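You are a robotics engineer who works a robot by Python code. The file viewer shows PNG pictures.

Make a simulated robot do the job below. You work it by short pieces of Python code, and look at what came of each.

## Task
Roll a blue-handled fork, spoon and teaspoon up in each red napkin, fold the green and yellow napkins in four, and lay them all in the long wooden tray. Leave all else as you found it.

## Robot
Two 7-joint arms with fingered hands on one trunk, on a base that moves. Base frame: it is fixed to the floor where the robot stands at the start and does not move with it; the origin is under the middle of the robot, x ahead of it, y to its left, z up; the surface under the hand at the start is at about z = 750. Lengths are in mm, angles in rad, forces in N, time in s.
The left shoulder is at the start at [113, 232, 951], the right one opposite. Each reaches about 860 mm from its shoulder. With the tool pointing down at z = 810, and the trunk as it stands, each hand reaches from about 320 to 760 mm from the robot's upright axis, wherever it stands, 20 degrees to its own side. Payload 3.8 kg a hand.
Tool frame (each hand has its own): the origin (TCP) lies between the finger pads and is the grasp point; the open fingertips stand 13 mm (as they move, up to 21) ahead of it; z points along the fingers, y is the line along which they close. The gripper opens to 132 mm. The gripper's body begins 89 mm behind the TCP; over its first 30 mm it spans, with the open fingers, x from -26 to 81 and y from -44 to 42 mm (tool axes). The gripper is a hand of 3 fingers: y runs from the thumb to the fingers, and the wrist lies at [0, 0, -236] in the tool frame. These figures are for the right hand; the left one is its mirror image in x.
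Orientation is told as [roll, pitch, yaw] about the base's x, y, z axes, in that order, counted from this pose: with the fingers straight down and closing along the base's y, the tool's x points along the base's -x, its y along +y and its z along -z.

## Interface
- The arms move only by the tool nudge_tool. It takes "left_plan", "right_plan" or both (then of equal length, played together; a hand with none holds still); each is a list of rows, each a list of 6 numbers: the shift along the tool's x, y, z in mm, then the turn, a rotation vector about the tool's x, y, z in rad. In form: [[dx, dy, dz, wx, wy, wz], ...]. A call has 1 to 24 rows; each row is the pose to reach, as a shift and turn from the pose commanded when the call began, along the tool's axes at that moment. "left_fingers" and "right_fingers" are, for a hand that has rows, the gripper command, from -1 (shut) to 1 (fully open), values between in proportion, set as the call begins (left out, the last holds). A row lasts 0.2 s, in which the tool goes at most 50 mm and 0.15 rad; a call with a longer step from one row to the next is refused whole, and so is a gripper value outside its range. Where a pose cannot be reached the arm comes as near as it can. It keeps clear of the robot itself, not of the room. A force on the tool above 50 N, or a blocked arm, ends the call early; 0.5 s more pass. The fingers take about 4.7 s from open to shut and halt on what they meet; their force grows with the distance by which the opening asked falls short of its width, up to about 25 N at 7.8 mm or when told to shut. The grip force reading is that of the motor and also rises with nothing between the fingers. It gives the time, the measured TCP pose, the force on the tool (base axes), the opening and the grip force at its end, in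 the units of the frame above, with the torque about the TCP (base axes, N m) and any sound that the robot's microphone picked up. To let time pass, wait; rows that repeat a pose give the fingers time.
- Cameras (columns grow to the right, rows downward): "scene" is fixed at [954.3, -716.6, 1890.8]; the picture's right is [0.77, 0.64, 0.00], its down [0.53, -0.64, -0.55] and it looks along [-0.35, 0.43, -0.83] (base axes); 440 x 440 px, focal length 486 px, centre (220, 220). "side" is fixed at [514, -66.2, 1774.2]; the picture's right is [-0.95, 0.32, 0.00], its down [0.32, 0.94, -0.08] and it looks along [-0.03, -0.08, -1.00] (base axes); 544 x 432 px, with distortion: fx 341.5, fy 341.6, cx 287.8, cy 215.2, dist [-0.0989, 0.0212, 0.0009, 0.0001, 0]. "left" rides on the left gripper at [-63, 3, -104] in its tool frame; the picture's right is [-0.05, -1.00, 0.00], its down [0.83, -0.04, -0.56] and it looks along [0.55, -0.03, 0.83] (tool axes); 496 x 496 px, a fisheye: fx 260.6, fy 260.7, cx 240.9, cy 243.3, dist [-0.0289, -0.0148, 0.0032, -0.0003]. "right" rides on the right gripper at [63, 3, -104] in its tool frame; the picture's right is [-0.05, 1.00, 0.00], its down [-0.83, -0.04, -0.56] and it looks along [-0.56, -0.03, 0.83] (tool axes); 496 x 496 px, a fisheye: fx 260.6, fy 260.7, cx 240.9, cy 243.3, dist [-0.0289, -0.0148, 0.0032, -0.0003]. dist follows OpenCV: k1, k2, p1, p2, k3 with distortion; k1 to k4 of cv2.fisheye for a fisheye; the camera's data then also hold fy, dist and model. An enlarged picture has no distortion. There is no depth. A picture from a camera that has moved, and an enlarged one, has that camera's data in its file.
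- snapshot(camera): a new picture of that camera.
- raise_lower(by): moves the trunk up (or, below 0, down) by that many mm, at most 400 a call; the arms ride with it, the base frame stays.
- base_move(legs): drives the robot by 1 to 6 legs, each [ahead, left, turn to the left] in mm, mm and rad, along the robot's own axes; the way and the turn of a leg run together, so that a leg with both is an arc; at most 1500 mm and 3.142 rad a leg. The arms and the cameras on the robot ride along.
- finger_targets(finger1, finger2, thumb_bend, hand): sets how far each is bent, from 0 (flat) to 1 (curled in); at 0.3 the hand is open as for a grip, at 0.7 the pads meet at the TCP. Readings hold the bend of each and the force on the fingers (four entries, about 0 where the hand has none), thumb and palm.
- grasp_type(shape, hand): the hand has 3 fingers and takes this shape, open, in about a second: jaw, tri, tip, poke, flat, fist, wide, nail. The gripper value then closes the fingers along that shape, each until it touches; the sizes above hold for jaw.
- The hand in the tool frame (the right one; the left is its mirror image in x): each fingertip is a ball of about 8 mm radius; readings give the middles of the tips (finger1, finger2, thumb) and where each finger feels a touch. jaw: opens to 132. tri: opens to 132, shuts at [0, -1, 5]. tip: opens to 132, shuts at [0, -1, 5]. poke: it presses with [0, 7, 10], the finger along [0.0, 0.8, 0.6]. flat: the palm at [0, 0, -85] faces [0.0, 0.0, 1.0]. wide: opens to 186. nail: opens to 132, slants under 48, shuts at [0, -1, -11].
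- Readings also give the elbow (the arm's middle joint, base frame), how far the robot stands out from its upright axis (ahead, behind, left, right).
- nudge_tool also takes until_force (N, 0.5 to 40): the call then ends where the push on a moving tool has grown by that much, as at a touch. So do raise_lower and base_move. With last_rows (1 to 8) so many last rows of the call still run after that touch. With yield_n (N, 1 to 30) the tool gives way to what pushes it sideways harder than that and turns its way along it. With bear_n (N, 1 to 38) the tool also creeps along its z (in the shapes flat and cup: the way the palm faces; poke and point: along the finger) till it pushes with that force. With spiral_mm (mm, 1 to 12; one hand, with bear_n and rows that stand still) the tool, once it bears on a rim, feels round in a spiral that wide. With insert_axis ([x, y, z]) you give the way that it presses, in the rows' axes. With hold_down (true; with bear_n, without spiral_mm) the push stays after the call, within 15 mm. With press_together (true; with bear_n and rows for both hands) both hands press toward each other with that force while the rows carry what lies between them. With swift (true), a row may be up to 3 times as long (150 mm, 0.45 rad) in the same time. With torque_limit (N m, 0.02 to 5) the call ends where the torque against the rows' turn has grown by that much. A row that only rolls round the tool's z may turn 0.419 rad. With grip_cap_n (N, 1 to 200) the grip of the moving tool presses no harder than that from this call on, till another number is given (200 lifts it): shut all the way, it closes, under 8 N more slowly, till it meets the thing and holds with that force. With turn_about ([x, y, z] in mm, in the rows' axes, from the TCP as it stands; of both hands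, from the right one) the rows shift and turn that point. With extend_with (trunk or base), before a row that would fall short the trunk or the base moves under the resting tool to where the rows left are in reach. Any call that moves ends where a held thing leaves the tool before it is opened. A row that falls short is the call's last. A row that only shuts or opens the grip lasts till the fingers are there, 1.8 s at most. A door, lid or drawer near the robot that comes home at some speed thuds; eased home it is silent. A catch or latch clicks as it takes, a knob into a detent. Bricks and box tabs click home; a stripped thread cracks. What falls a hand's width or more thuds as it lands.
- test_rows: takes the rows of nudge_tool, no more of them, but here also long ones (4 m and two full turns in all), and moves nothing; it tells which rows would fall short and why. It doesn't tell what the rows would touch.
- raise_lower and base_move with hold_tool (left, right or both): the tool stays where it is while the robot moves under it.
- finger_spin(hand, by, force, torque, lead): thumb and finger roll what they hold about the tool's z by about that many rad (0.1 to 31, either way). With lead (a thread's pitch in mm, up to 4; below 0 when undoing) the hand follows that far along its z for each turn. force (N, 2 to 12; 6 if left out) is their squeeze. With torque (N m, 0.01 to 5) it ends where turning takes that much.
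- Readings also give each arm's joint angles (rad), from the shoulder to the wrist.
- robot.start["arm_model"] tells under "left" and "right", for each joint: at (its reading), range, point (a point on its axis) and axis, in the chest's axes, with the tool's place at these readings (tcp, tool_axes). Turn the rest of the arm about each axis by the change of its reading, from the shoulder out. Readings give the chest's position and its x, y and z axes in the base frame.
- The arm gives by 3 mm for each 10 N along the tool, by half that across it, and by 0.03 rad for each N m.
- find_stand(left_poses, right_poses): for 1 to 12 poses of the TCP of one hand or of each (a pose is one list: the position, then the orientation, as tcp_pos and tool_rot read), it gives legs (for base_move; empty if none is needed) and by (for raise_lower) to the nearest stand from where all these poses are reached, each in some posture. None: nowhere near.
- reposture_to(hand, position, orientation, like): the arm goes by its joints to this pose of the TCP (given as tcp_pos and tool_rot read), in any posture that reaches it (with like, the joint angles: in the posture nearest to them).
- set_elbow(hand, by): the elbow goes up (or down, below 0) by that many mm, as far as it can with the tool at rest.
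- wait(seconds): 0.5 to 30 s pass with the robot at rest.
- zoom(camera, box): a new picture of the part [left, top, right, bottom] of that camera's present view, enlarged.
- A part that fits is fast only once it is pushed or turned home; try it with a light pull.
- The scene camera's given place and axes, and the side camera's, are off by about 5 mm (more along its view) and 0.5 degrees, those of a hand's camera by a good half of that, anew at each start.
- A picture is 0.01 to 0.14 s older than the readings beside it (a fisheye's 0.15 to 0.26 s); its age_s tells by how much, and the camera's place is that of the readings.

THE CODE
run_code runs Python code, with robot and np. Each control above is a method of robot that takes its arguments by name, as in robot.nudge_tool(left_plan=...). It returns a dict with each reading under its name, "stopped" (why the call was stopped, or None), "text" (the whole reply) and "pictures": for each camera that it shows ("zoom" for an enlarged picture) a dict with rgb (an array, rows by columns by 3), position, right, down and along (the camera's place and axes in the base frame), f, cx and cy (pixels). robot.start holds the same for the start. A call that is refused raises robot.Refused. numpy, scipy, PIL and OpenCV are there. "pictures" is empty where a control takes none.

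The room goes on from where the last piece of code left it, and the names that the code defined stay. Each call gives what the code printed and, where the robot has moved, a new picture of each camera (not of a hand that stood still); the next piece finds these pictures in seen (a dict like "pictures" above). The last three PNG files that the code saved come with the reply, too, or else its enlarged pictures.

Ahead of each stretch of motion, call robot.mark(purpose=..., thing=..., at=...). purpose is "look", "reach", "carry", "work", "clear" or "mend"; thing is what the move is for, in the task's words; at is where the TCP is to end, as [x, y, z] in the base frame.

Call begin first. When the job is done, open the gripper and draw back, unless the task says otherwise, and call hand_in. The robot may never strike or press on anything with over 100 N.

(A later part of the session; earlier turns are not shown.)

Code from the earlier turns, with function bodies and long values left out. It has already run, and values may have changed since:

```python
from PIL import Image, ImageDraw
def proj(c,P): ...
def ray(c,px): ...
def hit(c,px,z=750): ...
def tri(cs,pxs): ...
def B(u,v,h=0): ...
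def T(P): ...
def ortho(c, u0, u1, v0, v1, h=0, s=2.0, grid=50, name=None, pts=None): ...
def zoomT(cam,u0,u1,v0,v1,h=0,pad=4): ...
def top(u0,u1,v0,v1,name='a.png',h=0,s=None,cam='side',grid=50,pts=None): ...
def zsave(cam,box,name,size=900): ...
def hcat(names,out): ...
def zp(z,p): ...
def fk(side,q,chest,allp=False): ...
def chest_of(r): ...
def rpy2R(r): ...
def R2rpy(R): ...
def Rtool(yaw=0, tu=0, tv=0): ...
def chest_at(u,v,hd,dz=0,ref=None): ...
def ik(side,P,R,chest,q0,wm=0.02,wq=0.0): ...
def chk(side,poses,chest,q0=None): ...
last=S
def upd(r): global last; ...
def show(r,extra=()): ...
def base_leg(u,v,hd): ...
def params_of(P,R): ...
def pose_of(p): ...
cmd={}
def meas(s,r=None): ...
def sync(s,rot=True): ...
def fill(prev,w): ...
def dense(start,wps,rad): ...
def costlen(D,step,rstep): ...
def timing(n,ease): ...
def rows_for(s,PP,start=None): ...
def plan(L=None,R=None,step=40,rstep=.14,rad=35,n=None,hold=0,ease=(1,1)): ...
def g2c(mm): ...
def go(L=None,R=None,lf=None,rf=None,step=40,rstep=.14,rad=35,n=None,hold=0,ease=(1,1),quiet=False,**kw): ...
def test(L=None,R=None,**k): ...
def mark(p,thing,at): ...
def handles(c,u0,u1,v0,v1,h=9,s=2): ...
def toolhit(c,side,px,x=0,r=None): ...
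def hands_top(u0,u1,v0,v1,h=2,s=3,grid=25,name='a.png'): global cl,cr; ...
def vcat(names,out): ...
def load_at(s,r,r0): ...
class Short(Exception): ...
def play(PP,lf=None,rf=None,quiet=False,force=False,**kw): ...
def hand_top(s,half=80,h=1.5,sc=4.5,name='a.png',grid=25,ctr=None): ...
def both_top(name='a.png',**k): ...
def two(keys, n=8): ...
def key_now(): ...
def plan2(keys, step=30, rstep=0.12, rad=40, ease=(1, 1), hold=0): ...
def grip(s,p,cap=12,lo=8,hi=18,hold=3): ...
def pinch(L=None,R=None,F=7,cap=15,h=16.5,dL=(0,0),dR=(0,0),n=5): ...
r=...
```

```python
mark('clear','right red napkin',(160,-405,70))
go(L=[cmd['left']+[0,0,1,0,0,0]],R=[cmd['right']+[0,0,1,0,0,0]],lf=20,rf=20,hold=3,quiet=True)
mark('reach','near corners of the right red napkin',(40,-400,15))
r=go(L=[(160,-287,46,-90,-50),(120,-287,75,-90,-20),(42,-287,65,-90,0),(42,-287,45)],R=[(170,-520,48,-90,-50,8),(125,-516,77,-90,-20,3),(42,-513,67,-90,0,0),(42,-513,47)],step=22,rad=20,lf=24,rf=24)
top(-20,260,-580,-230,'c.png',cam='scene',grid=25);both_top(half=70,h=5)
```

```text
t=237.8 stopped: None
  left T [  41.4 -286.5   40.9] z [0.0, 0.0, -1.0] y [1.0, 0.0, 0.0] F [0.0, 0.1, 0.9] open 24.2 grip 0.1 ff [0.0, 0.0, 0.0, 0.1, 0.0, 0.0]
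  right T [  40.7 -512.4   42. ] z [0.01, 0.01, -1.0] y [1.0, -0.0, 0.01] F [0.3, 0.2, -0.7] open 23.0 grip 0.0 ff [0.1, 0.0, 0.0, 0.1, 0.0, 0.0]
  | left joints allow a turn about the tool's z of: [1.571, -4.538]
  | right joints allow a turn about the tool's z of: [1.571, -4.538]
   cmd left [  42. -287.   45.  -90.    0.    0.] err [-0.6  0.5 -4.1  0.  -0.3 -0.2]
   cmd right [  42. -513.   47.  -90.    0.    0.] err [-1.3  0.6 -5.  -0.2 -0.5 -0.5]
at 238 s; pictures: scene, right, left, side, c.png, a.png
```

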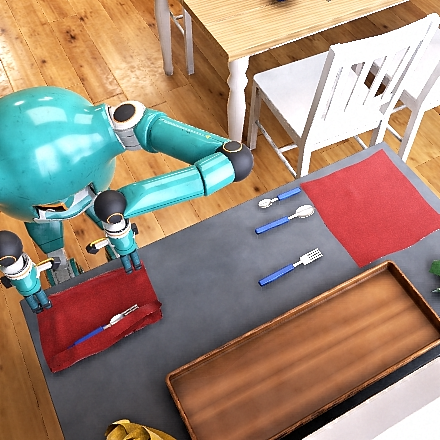

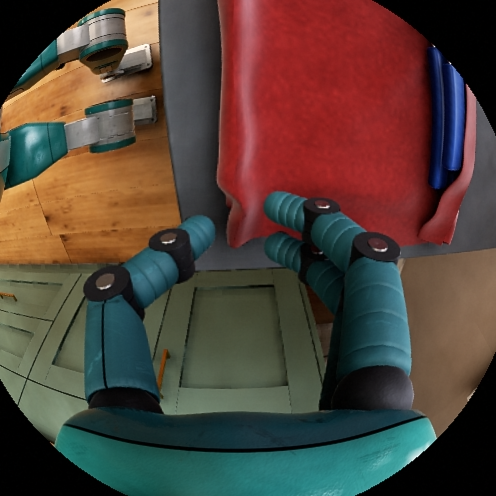

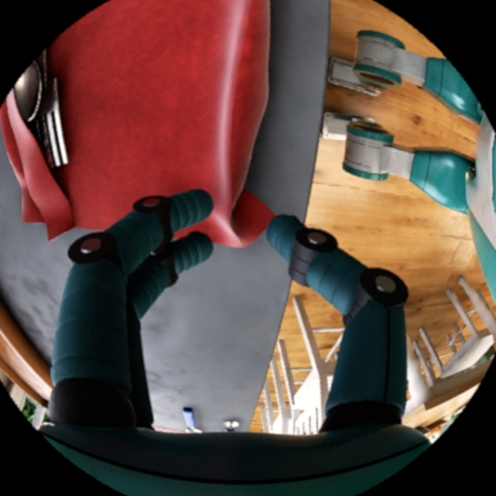

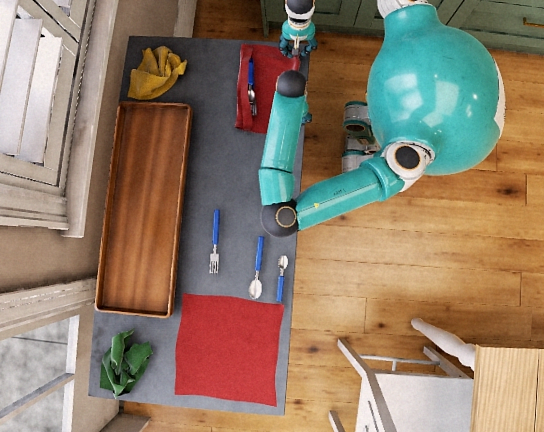

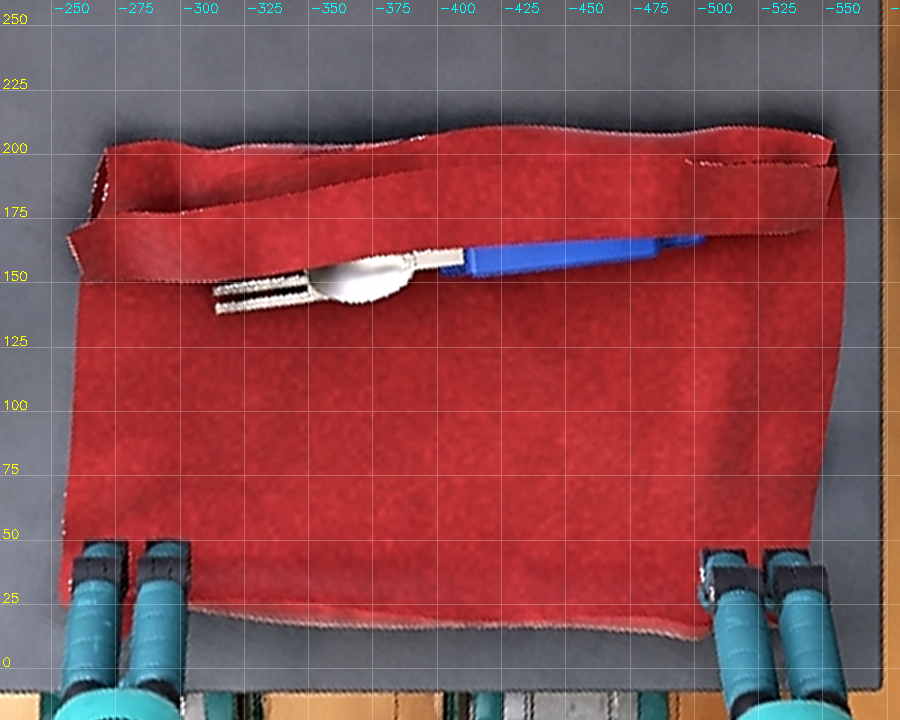

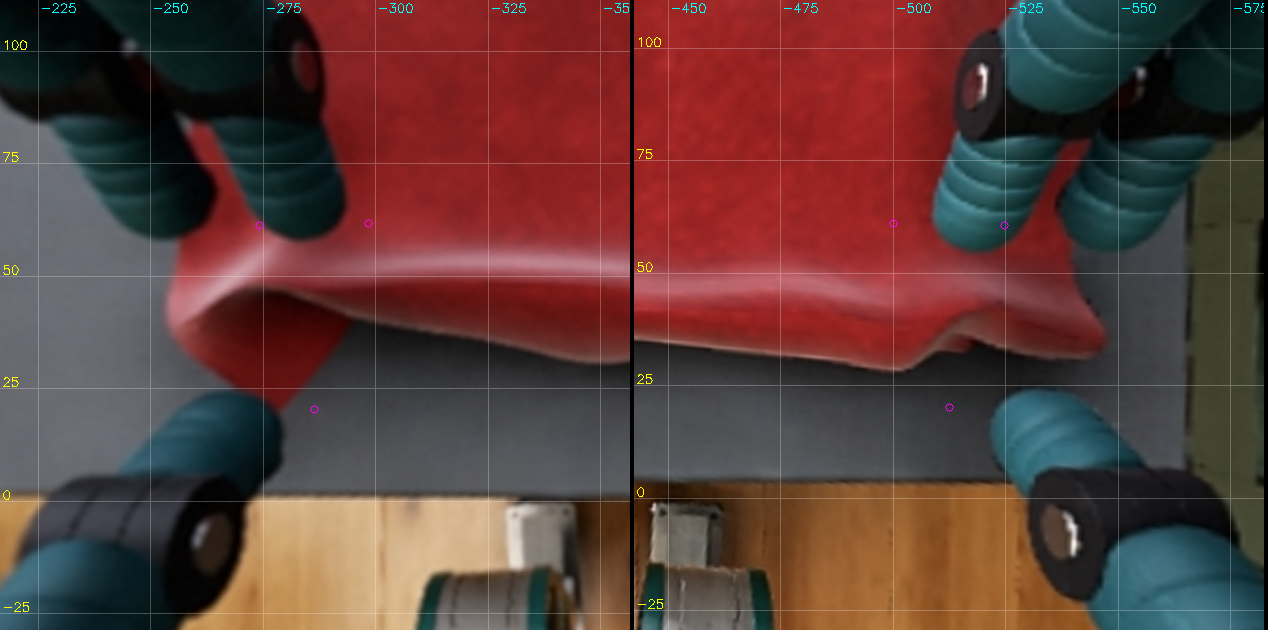

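```python
mark('work','near corners of the right red napkin',(45,-400,14))
pinch(L=(46,-285,-90,.5),R=(45,-514,-90,0),h=20,dL=(3,0),dR=(3,0))
mark('work','right red napkin: bring it round the cutlery',(170,-402,115))
r=go(L=[(62,-285,60)],R=[(62,-514,62)],step=15,ease=(1,0))
assert min(r['left_grasp_force'],r['right_grasp_force'])>10
r=go(L=[(110,-287,105,-90,0),(175,-288,116,-90,6)],R=[(118,-517,112,-90,0),(180,-518,126,-90,6)],step=16,rad=30,ease=(0,1))
top(60,300,-580,-230,'c.png',cam='scene',grid=25);
```

```text
OFF right [-0.8  1.1 -4.9 -0.2 -0.5 -0.5]
left dF [ 0.9 -0.1  4.8] dM [0.009, -0.126, 0.01] load centre du,dv 24 2
right dF [ 0.5 -0.9  7.5] dM [-0.044, -0.051, 0.02] load centre du,dv 6 -4
left [  47.4 -284.    14.6  -90.1    0.1   -0.3] [[-11.6, 4.0, 5.0], [11.7, 3.9, 5.2], [0.3, -8.6, 5.0]] 14.9
right [  46.8 -512.3   15.4  -90.2   -0.6   -0.6] [[12.1, 3.8, 6.4], [-11.5, 4.5, 5.7], [-0.1, -8.0, 4.8]] 15.0
t=244.1 stopped: None
  left T [  63.2 -285.3   60.5] z [-0.0, 0.01, -1.0] y [1.0, -0.0, -0.0] F [-0.2, 0.0, 0.8] open 0.0 grip 15.1 ff [0.0, 0.0, 0.1, 0.0, 0.1, 0.1]
  right T [  62.  -514.8   60.8] z [0.01, 0.01, -1.0] y [1.0, -0.0, 0.01] F [0.3, 0.4, -1.0] open 0.0 grip 14.6 ff [0.0, 0.0, 0.0, 0.0, 0.0, 0.0]
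  | left joints allow a turn about the tool's z of: [1.396, -4.712]
  | right joints allow a turn about the tool's z of: [1.571, -4.538]
   cmd left [  62.  -285.    60.   -90.     0.5    0. ] err [ 1.2 -0.3  0.5 -0.1 -0.4 -0.4]
   cmd right [  62. -514.   62.  -90.    0.    0.] err [-0.  -0.8 -1.2 -0.2 -0.5 -0.5]
t=246.6 stopped: None
  left T [ 174.9 -288.7  116.6] z [-0.1, 0.01, -1.0] y [1.0, -0.0, -0.1] F [-0.3, -0.3, 0.7] open 0.0 grip 15.8 ff [0.0, 0.0, 0.0, 0.1, 0.0, 0.1]
  right T [ 179.6 -520.5  125.8] z [-0.09, 0.01, -1.0] y [1.0, -0.0, -0.09] F [0.1, 1.1, -1.2] open 0.0 grip 14.5 ff [0.1, 0.1, 0.0, 0.0, 0.1, 0.0]
  | left joints allow a turn about the tool's z of: [1.047, -5.236]
  | right joints allow a turn about the tool's z of: [2.094, -4.014]
   cmd left [ 175. -288.  116.  -90.    6.    0.] err [-0.1 -0.7  0.6 -0.2 -0.4 -0.6]
   cmd right [ 180. -518.  126.  -90.    6.    0.] err [-0.4 -2.5 -0.2 -0.2 -0.6 -0.4]
at 247 s; pictures: scene, right, left, side, c.png
```

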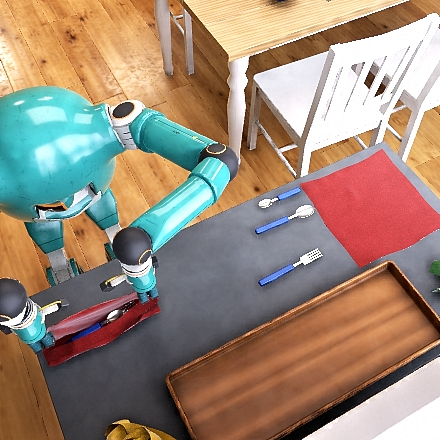

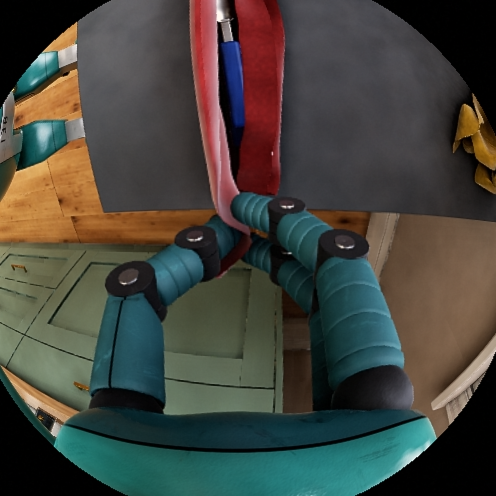

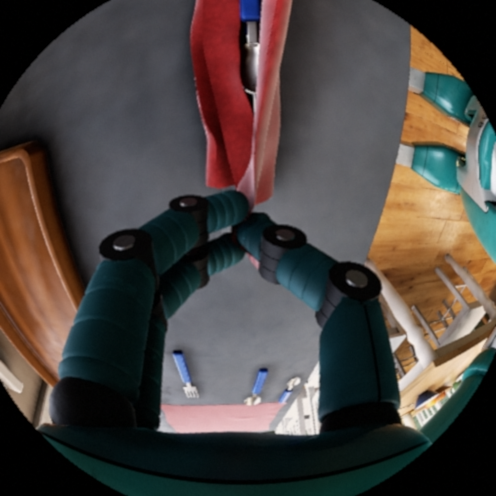

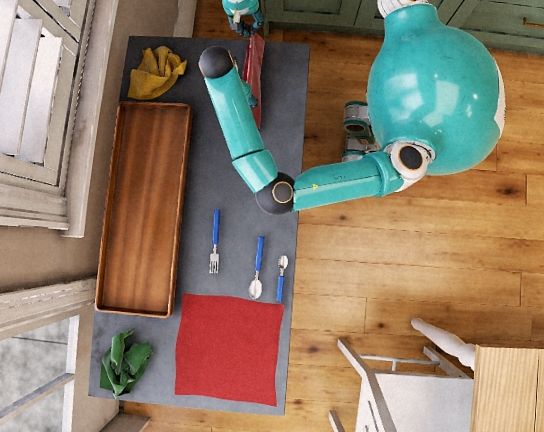

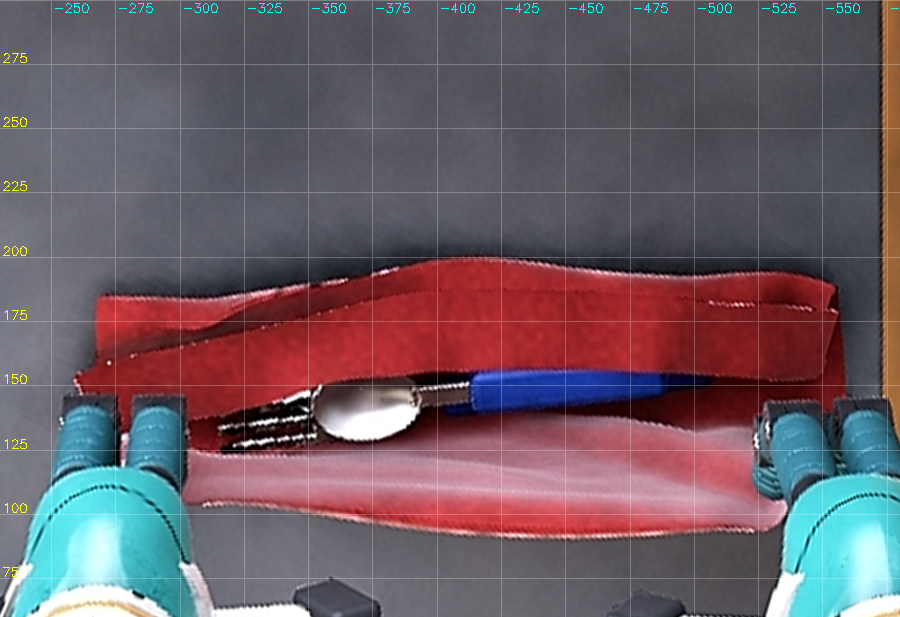

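```python
mark('work','right red napkin: bring it round the cutlery',(255,-402,20))
r=go(L=[(215,-288,114,-90,10),(255,-288,62,-90,16),(257,-288,21,-90,18)],R=[(215,-518,112,-90,10),(251,-518,62,-90,16),(253,-518,21,-90,18)],step=14,rad=35)
top(100,300,-580,-230,'c.png',cam='scene',grid=25);hands_top(110,300,-580,-230,h=12,s=2.5)
```

```text
t=249.4 stopped: None
  left T [ 258.4 -288.9   22.8] z [-0.3, 0.01, -0.96] y [0.96, 0.0, -0.3] F [0.1, -0.4, 1.8] open 0.0 grip 14.8 ff [0.0, 0.0, 0.1, 0.0, 0.0, 0.0]
  right T [ 253.9 -520.1   21.7] z [-0.3, 0.01, -0.95] y [0.95, -0.01, -0.3] F [0.1, 0.3, -0.6] open 0.0 grip 14.9 ff [0.1, 0.0, 0.0, 0.0, 0.0, 0.0]
  | left joints allow a turn about the tool's z of: [0.524, -5.585]
  | right joints allow a turn about the tool's z of: [2.443, -3.665]
   cmd left [ 257. -288.   21.  -90.   18.    0.] err [ 1.4 -0.9  1.8  0.  -0.8 -0.4]
   cmd right [ 253. -518.   21.  -90.   18.    0.] err [ 0.9 -2.1  0.7 -0.3 -0.5 -0.3]
at 249 s; pictures: scene, right, left, side, c.png, a.png
```

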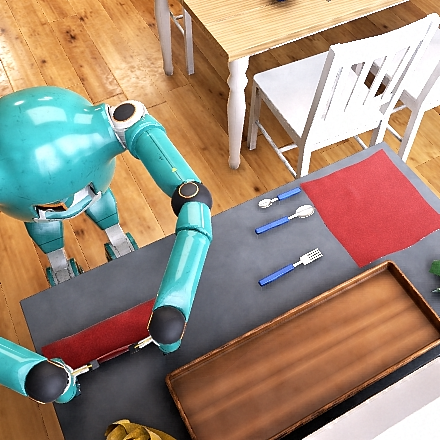

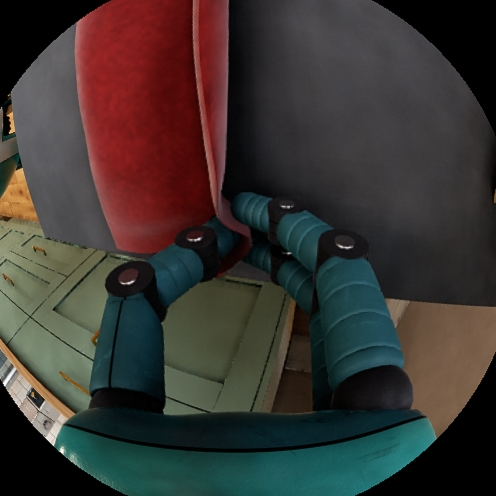

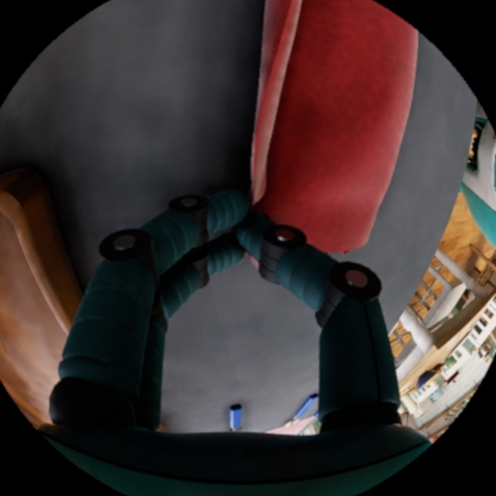

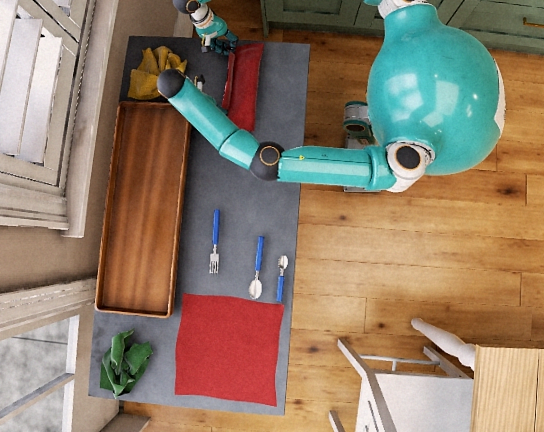

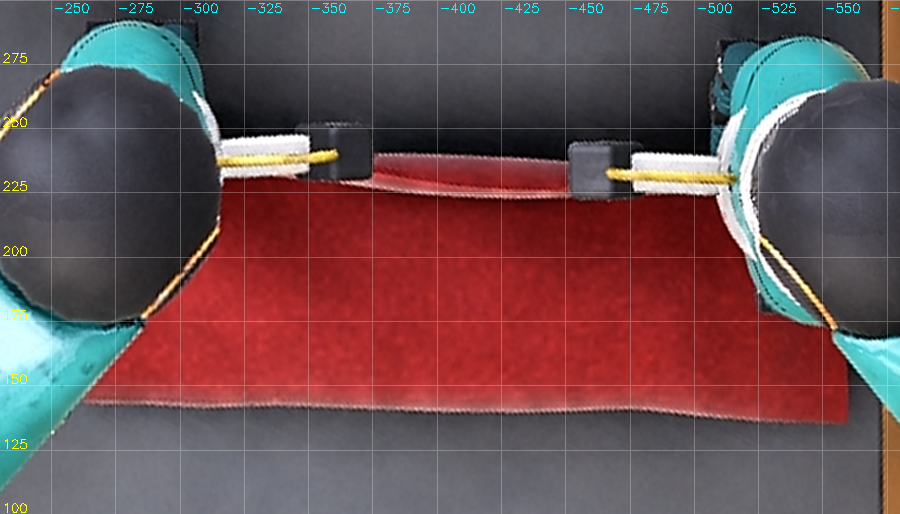

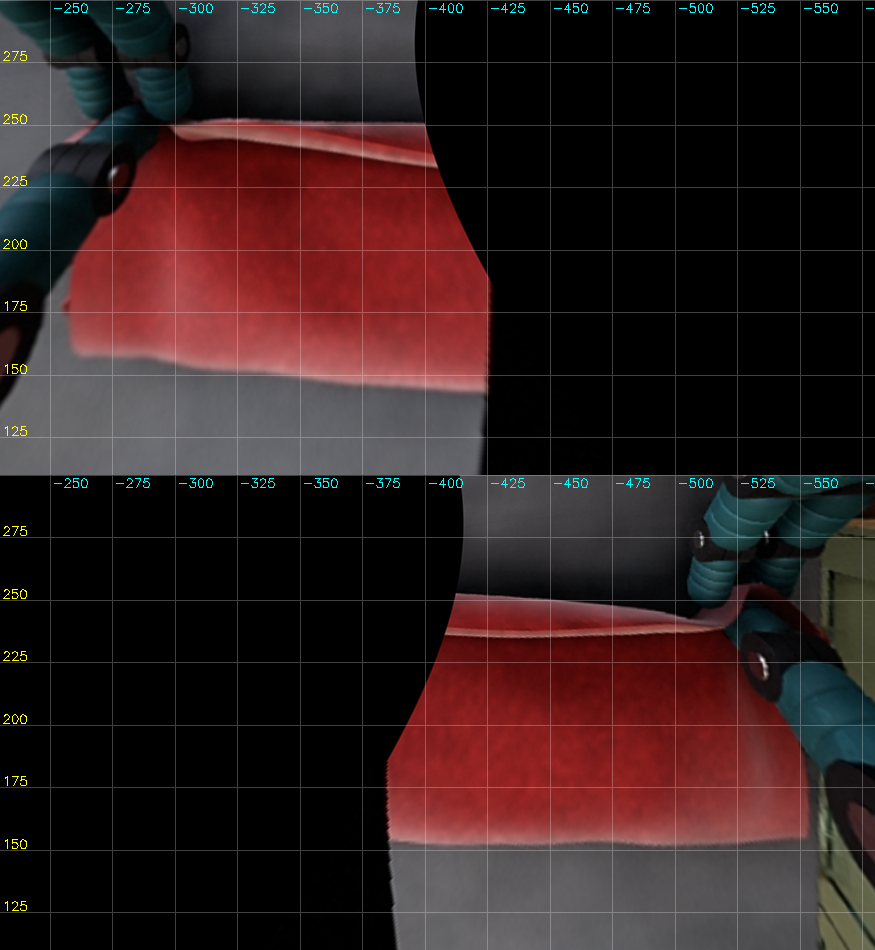

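```python
mark('clear','right red napkin',(265,-402,70))
go(L=[cmd['left']+[7,0,1,0,0,0]],R=[cmd['right']+[7,0,1,0,0,0]],lf=20,rf=20,n=3,hold=1,quiet=True)
go(L=[(280,-288,50,-90,15)],R=[(276,-518,50,-90,15)],step=14,ease=(1,0),quiet=True)
mark('reach','right red napkin roll',(178,-428,15))
r=go(L=[(270,-260,100,-90,8),(200,-130,120,-90,0)],R=[(255,-505,85,-90,8),(178,-428,85,-90,0),(178,-428,62)],rf=72,step=25,rad=30,ease=(0,1),n=10)
top(100,300,-580,-230,'c.png',cam='scene',grid=25);hand_top('right',half=110,h=12,sc=4,name='a.png',ctr=(200,-420));
```

```text
t=254.1 stopped: None
  left T [ 200.7 -131.1  122. ] z [0.01, 0.0, -1.0] y [1.0, -0.0, 0.01] F [-0.1, 0.2, 0.8] open 21.4 grip 0.0 ff [0.0, 0.0, 0.1, 0.0, 0.0, 0.1]
  right T [ 178.5 -429.8   62.6] z [0.01, 0.01, -1.0] y [1.0, -0.0, 0.0] F [0.3, 0.1, -0.8] open 71.3 grip 0.0 ff [0.1, 0.0, 0.0, 0.0, 0.0, 0.0]
  | left joints allow a turn about the tool's z of: [0.698, -5.411]
  | right joints allow a turn about the tool's z of: [1.745, -4.189]
   cmd left [ 200. -130.  120.  -90.    0.    0.] err [ 0.7 -1.1  2.  -0.1 -0.4 -0.3]
   cmd right [ 178. -428.   62.  -90.    0.    0.] err [ 0.5 -1.8  0.6 -0.2 -0.3 -0.4]
at 254 s; pictures: scene, right, left, side, c.png, a.png
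```

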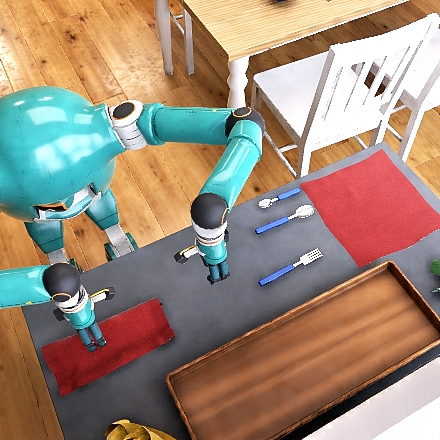

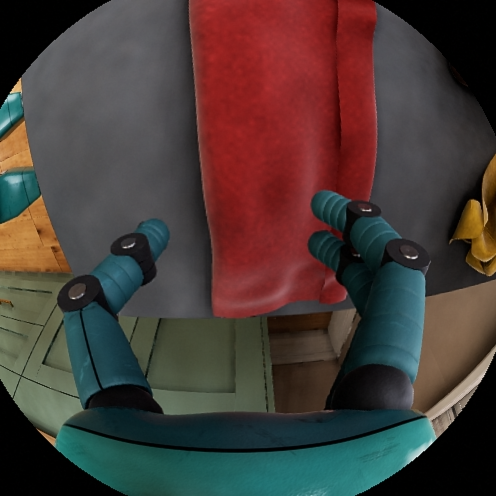

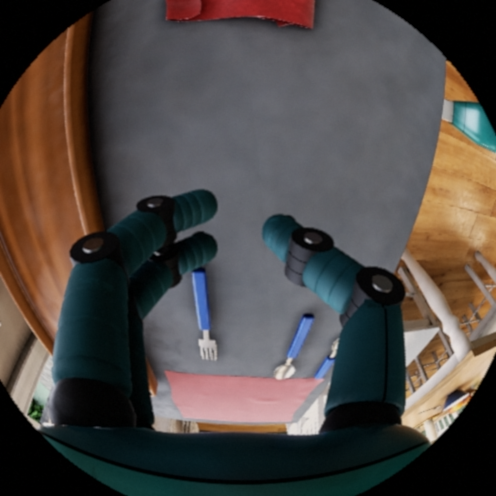

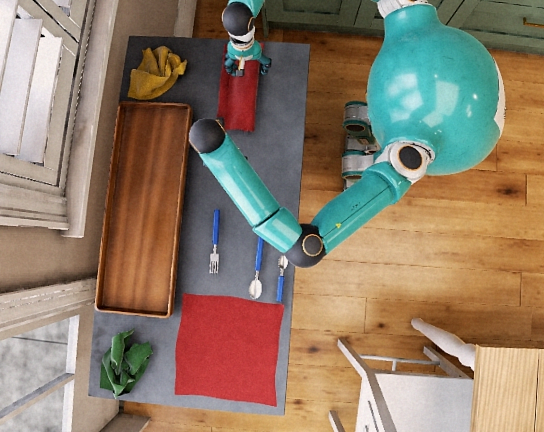

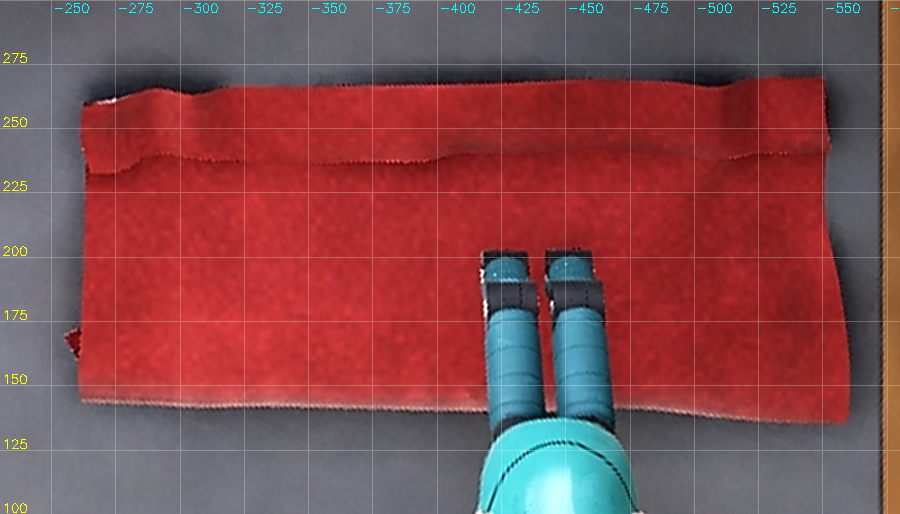

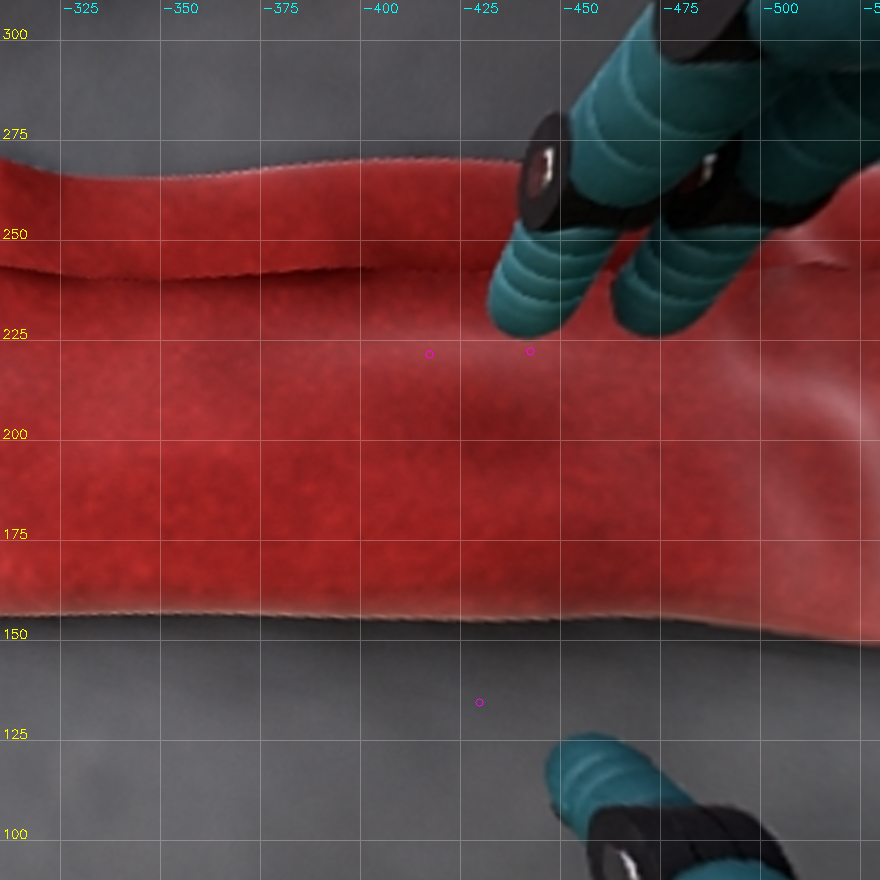

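```python
import inspect
top(60,380,-600,-220,'a.png',h=5,cam='scene')
hand_top('right',half=110,h=8,sc=4,name='b.png')
top(-20,620,-600,600,'c.png',h=0,cam='side')
```

```text
at 254 s; pictures: a.png, b.png, c.png
```

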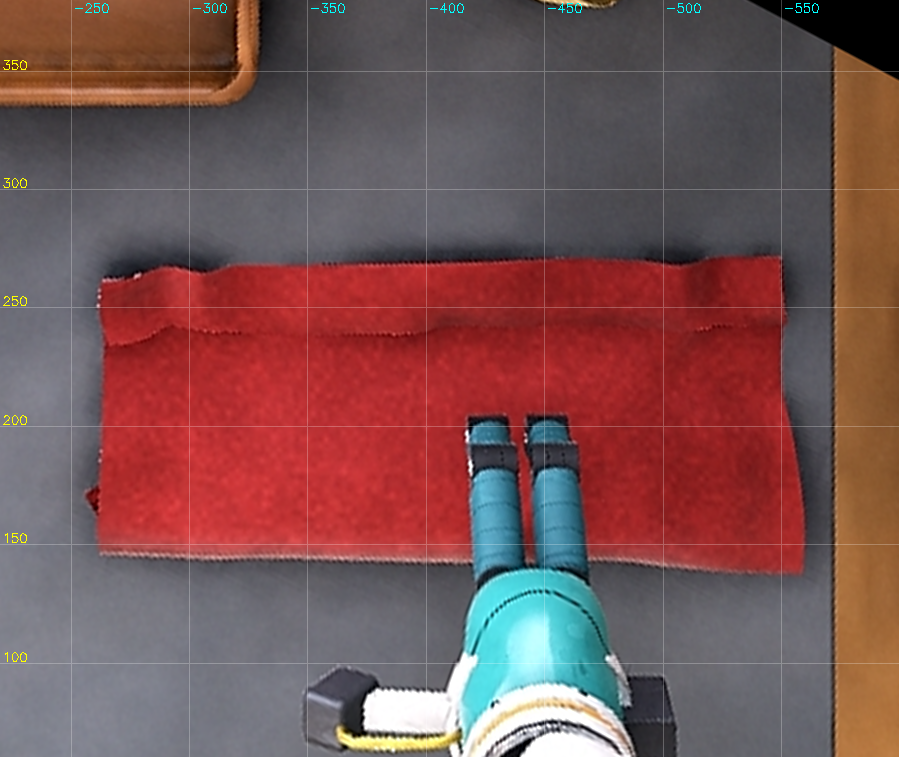

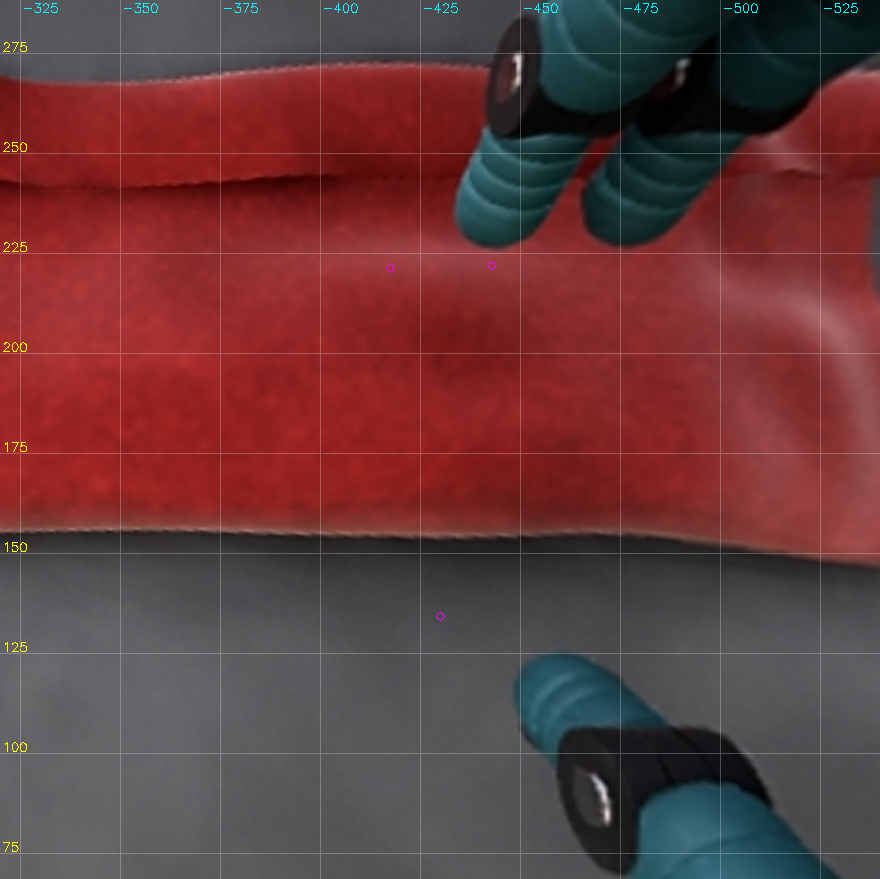

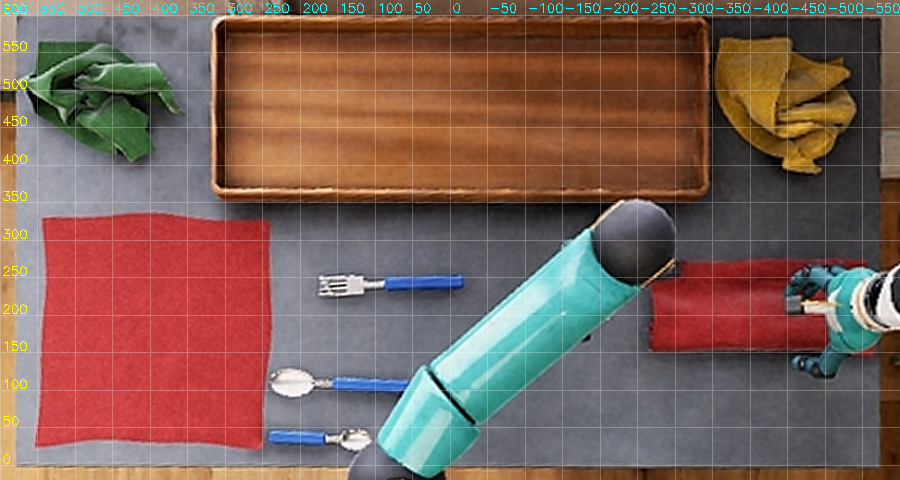

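```python
print(meas('right'))
mark('reach','red napkin with cutlery',(186,-425,15))
r0=last
r=go(R=[(186,-425,40,-90,0,0),(186,-425,16,-90,0,0)],step=14,rad=12,quiet=True)
print(meas('right'),r['right_wrist_force'],r0['right_wrist_force'],r['right_finger forces'])
hand_top('right',half=110,h=8,sc=4,name='b.png')
```

```text
[ 178.5 -429.8   62.6  -90.2   -0.3   -0.4]
[ 187.  -427.    16.2  -90.2   -0.2   -0.4] [0.3, -0.2, -0.6] [0.3, 0.1, -0.8] [0.1, 0.0, 0.0, 0.0, 0.0, 0.0]
at 255 s; pictures: scene, right, side, b.png
```

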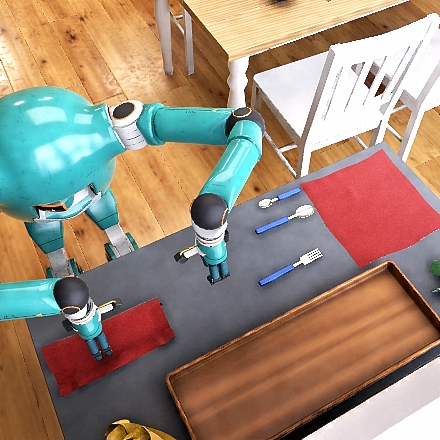

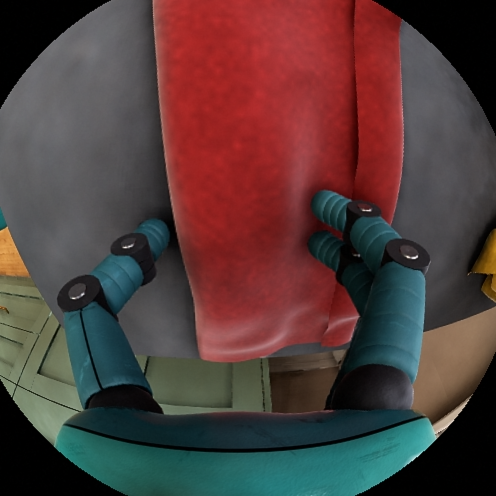

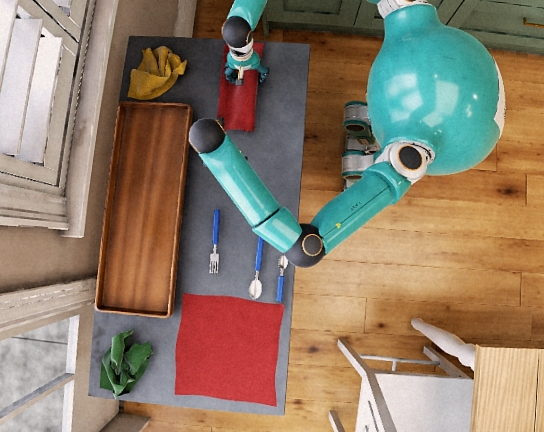

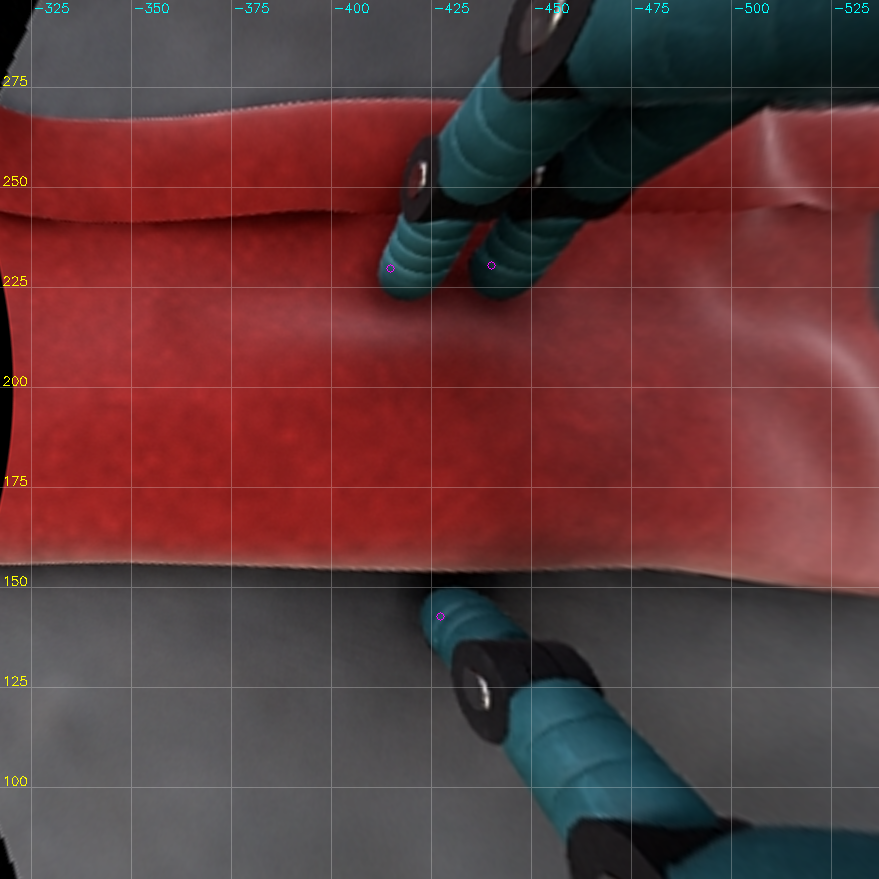

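```python
r=go(R=[(186,-425,14.3,-90,0,0)],rf=0,n=2,hold=8,grip_cap_n=12,quiet=True)
print(meas('right'),r['right_opening'],r['right_grasp_force'],r['right_wrist_force'],r['right_finger forces'],r['right_fingertips'])
top(60,380,-600,-220,'a.png',h=5,cam='scene')
hand_top('right',half=110,h=8,sc=4,name='b.png')
```

```text
[ 186.7 -426.8   16.4  -90.2   -0.2   -0.4] 28.6 12.7 [0.6, -0.3, 2.2] [0.0, 0.0, 0.0, 0.0, 1.8, 0.0] [[12.4, 22.5, 6.0], [-11.4, 23.0, 5.4], [0.1, -23.4, 3.7]]
at 260 s; pictures: scene, right, side, a.png, b.png
```

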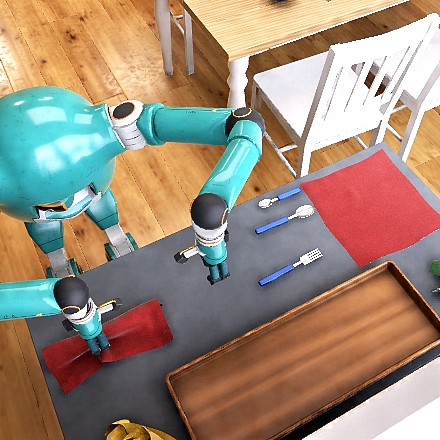

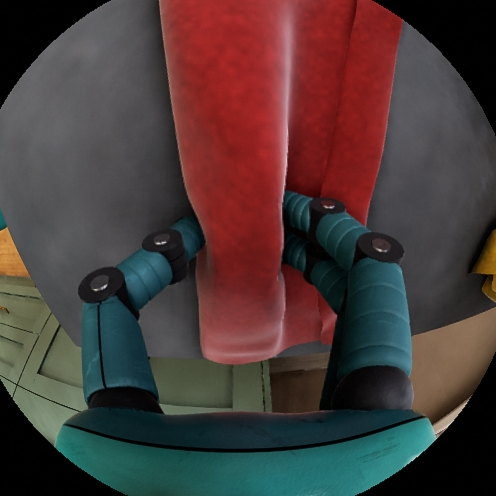

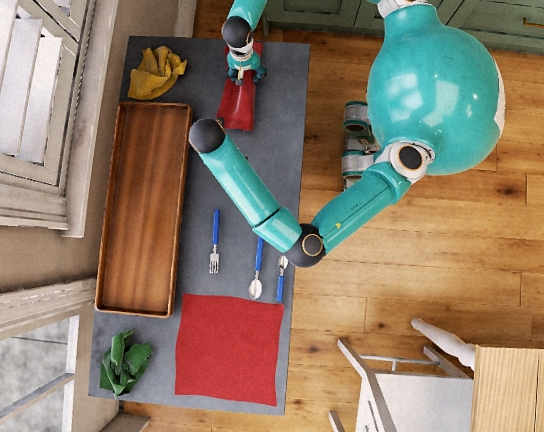

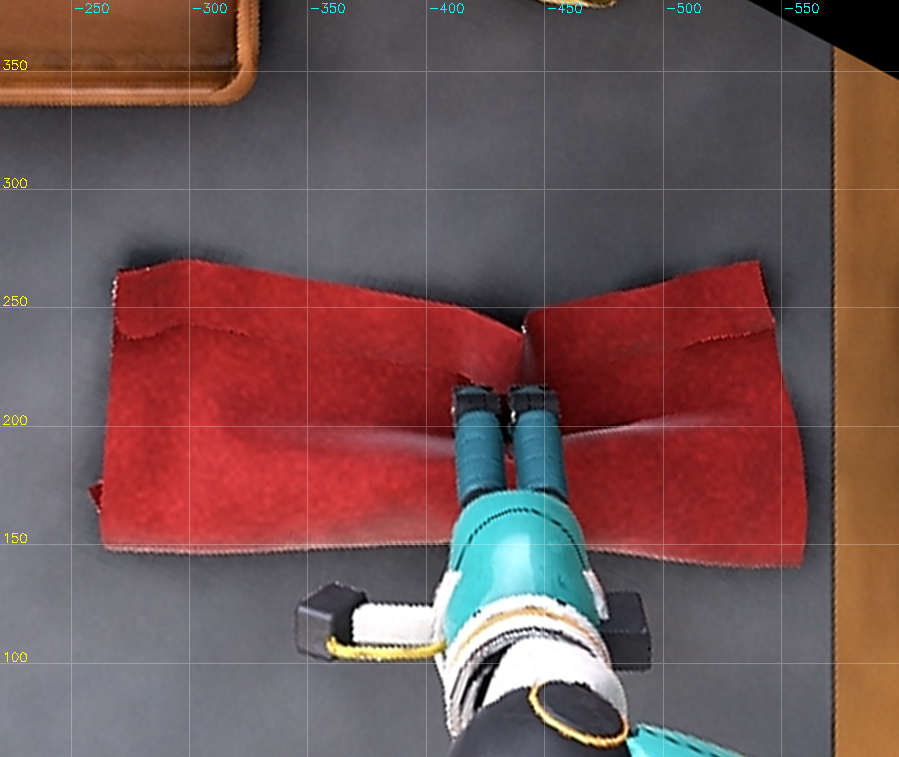

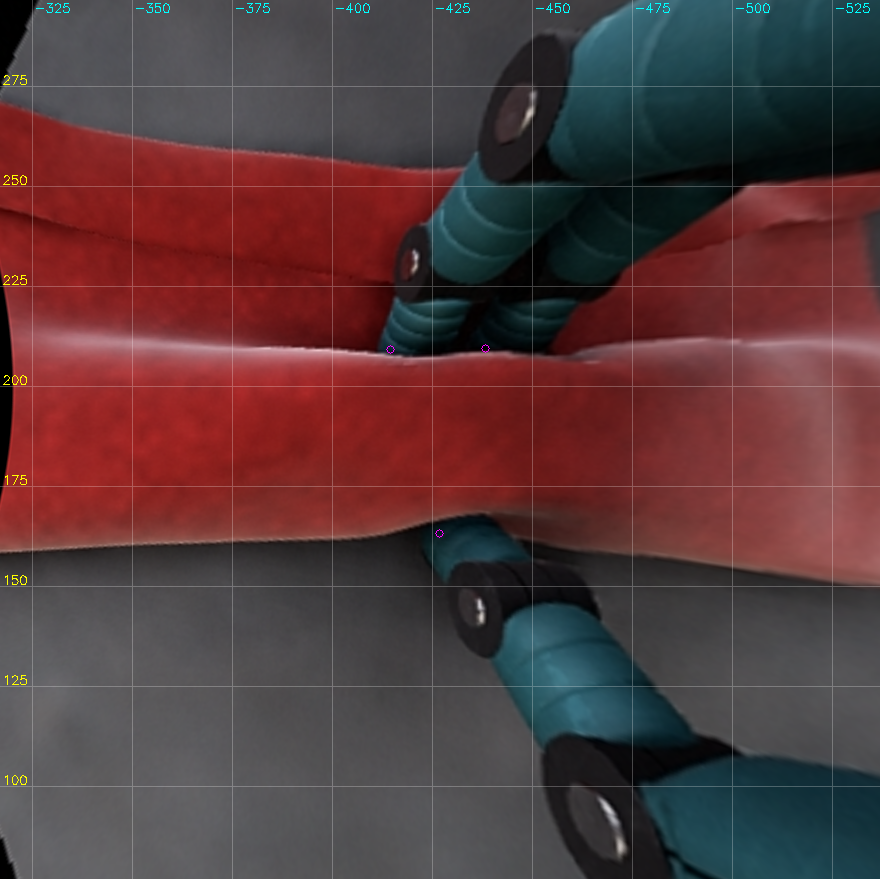

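```python
mark('work','red napkin: roll up',(175,-425,105))
r=go(R=[(184,-425,45,-90,0,0),(175,-425,105,-90,0,0)],step=14,rad=15,quiet=True)
print(meas('right'),r['right_opening'],r['right_grasp_force'],r['right_wrist_force'],r['right_finger forces'])
zsave('scene',[20,270,200,420],'a.png')
zsave('left',[100,0,496,396],'b.png') if False else None
c=robot.snapshot(camera='left')['pictures']['left'];Image.fromarray(c['rgb']).resize((900,900)).save('b.png')
```

```text
[ 175.7 -427.4  105.7  -90.2   -0.2   -0.4] 19.7 5.2 [0.5, -0.2, -1.8] [0.0, 0.0, 0.1, 0.1, 0.5, 0.1]
at 263 s; pictures: scene, right, side, a.png, b.png
```

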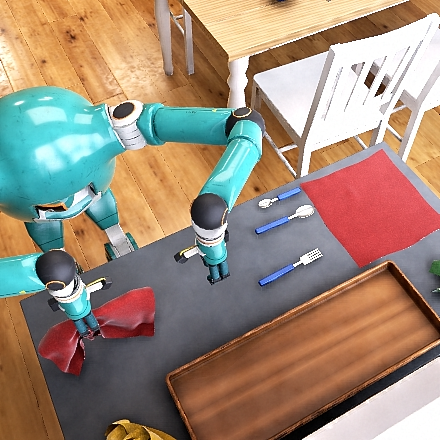

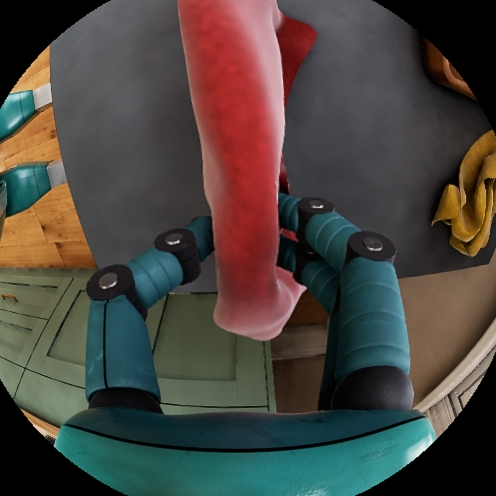

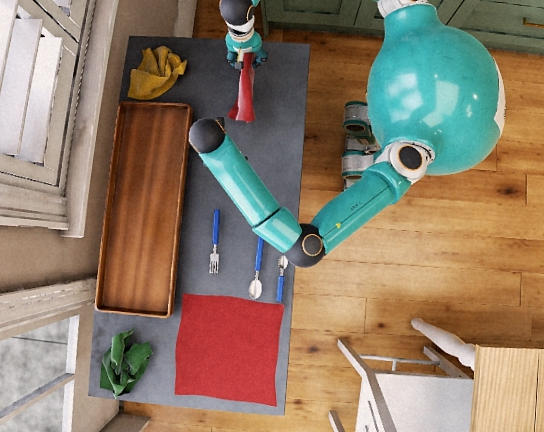

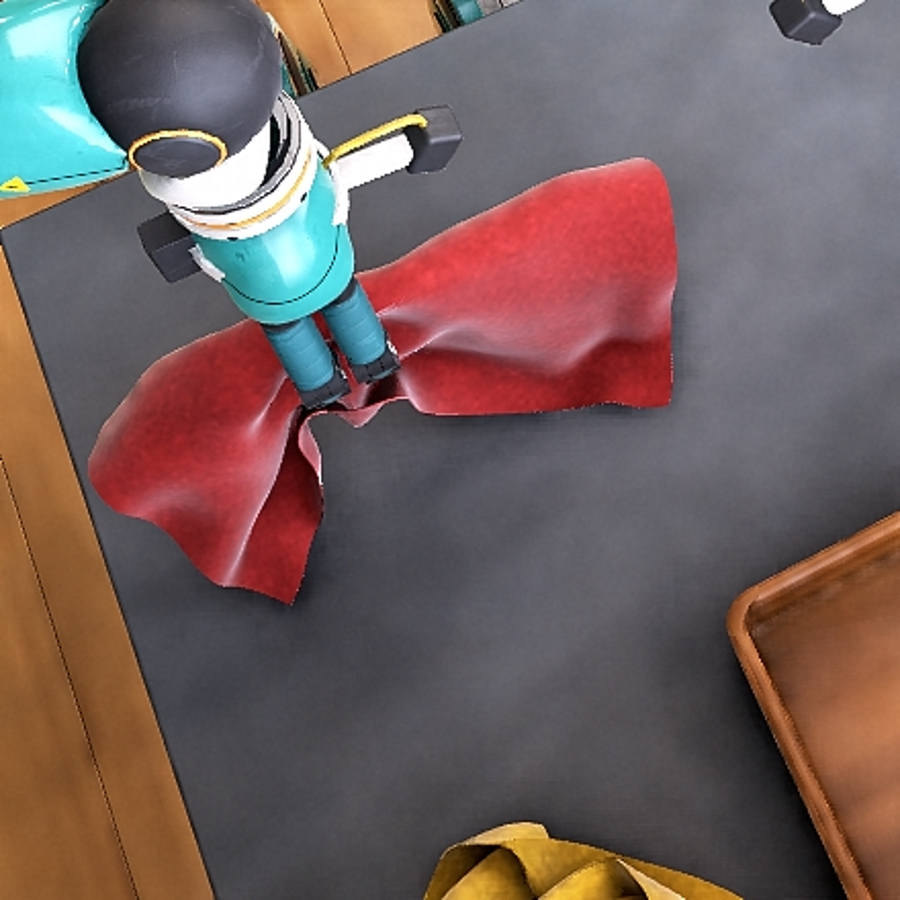

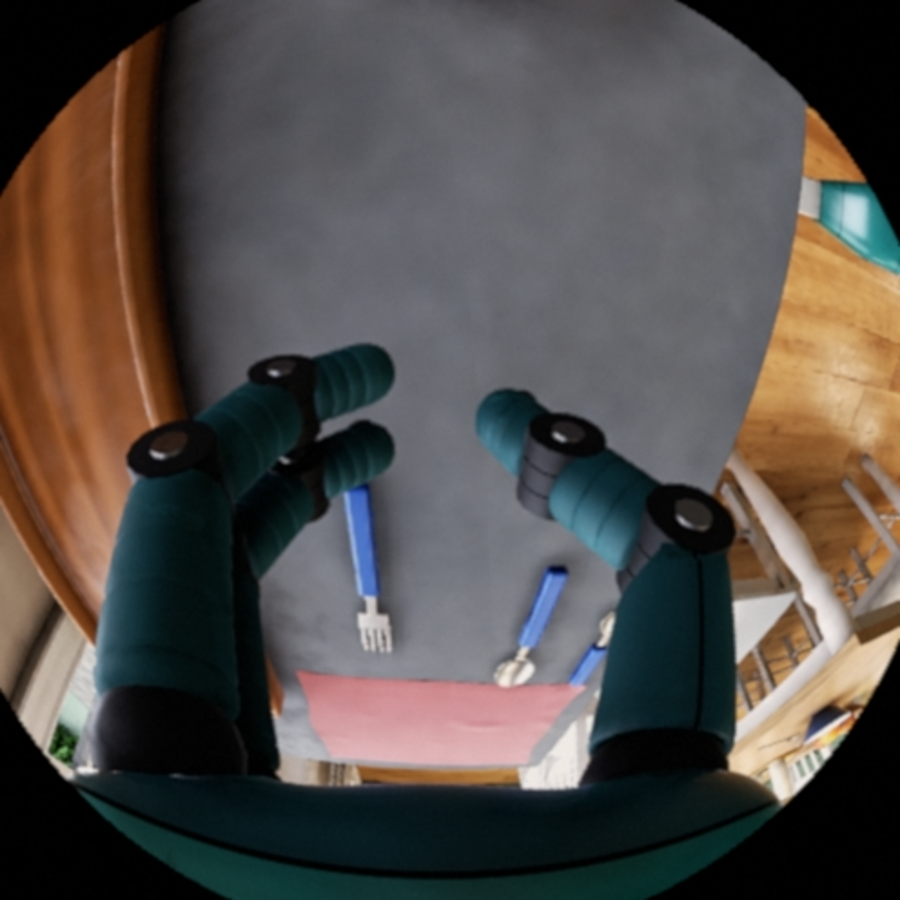

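```python
cs=zsave('scene',[20,270,200,420],'a.png')
cd=zsave('side',[190,0,300,140],'b.png')
cr=robot.snapshot(camera='right')['pictures']['right'];Image.fromarray(cr['rgb']).resize((992,992)).save('c.png')
```

```text
at 263 s; pictures: a.png, b.png, c.png
```

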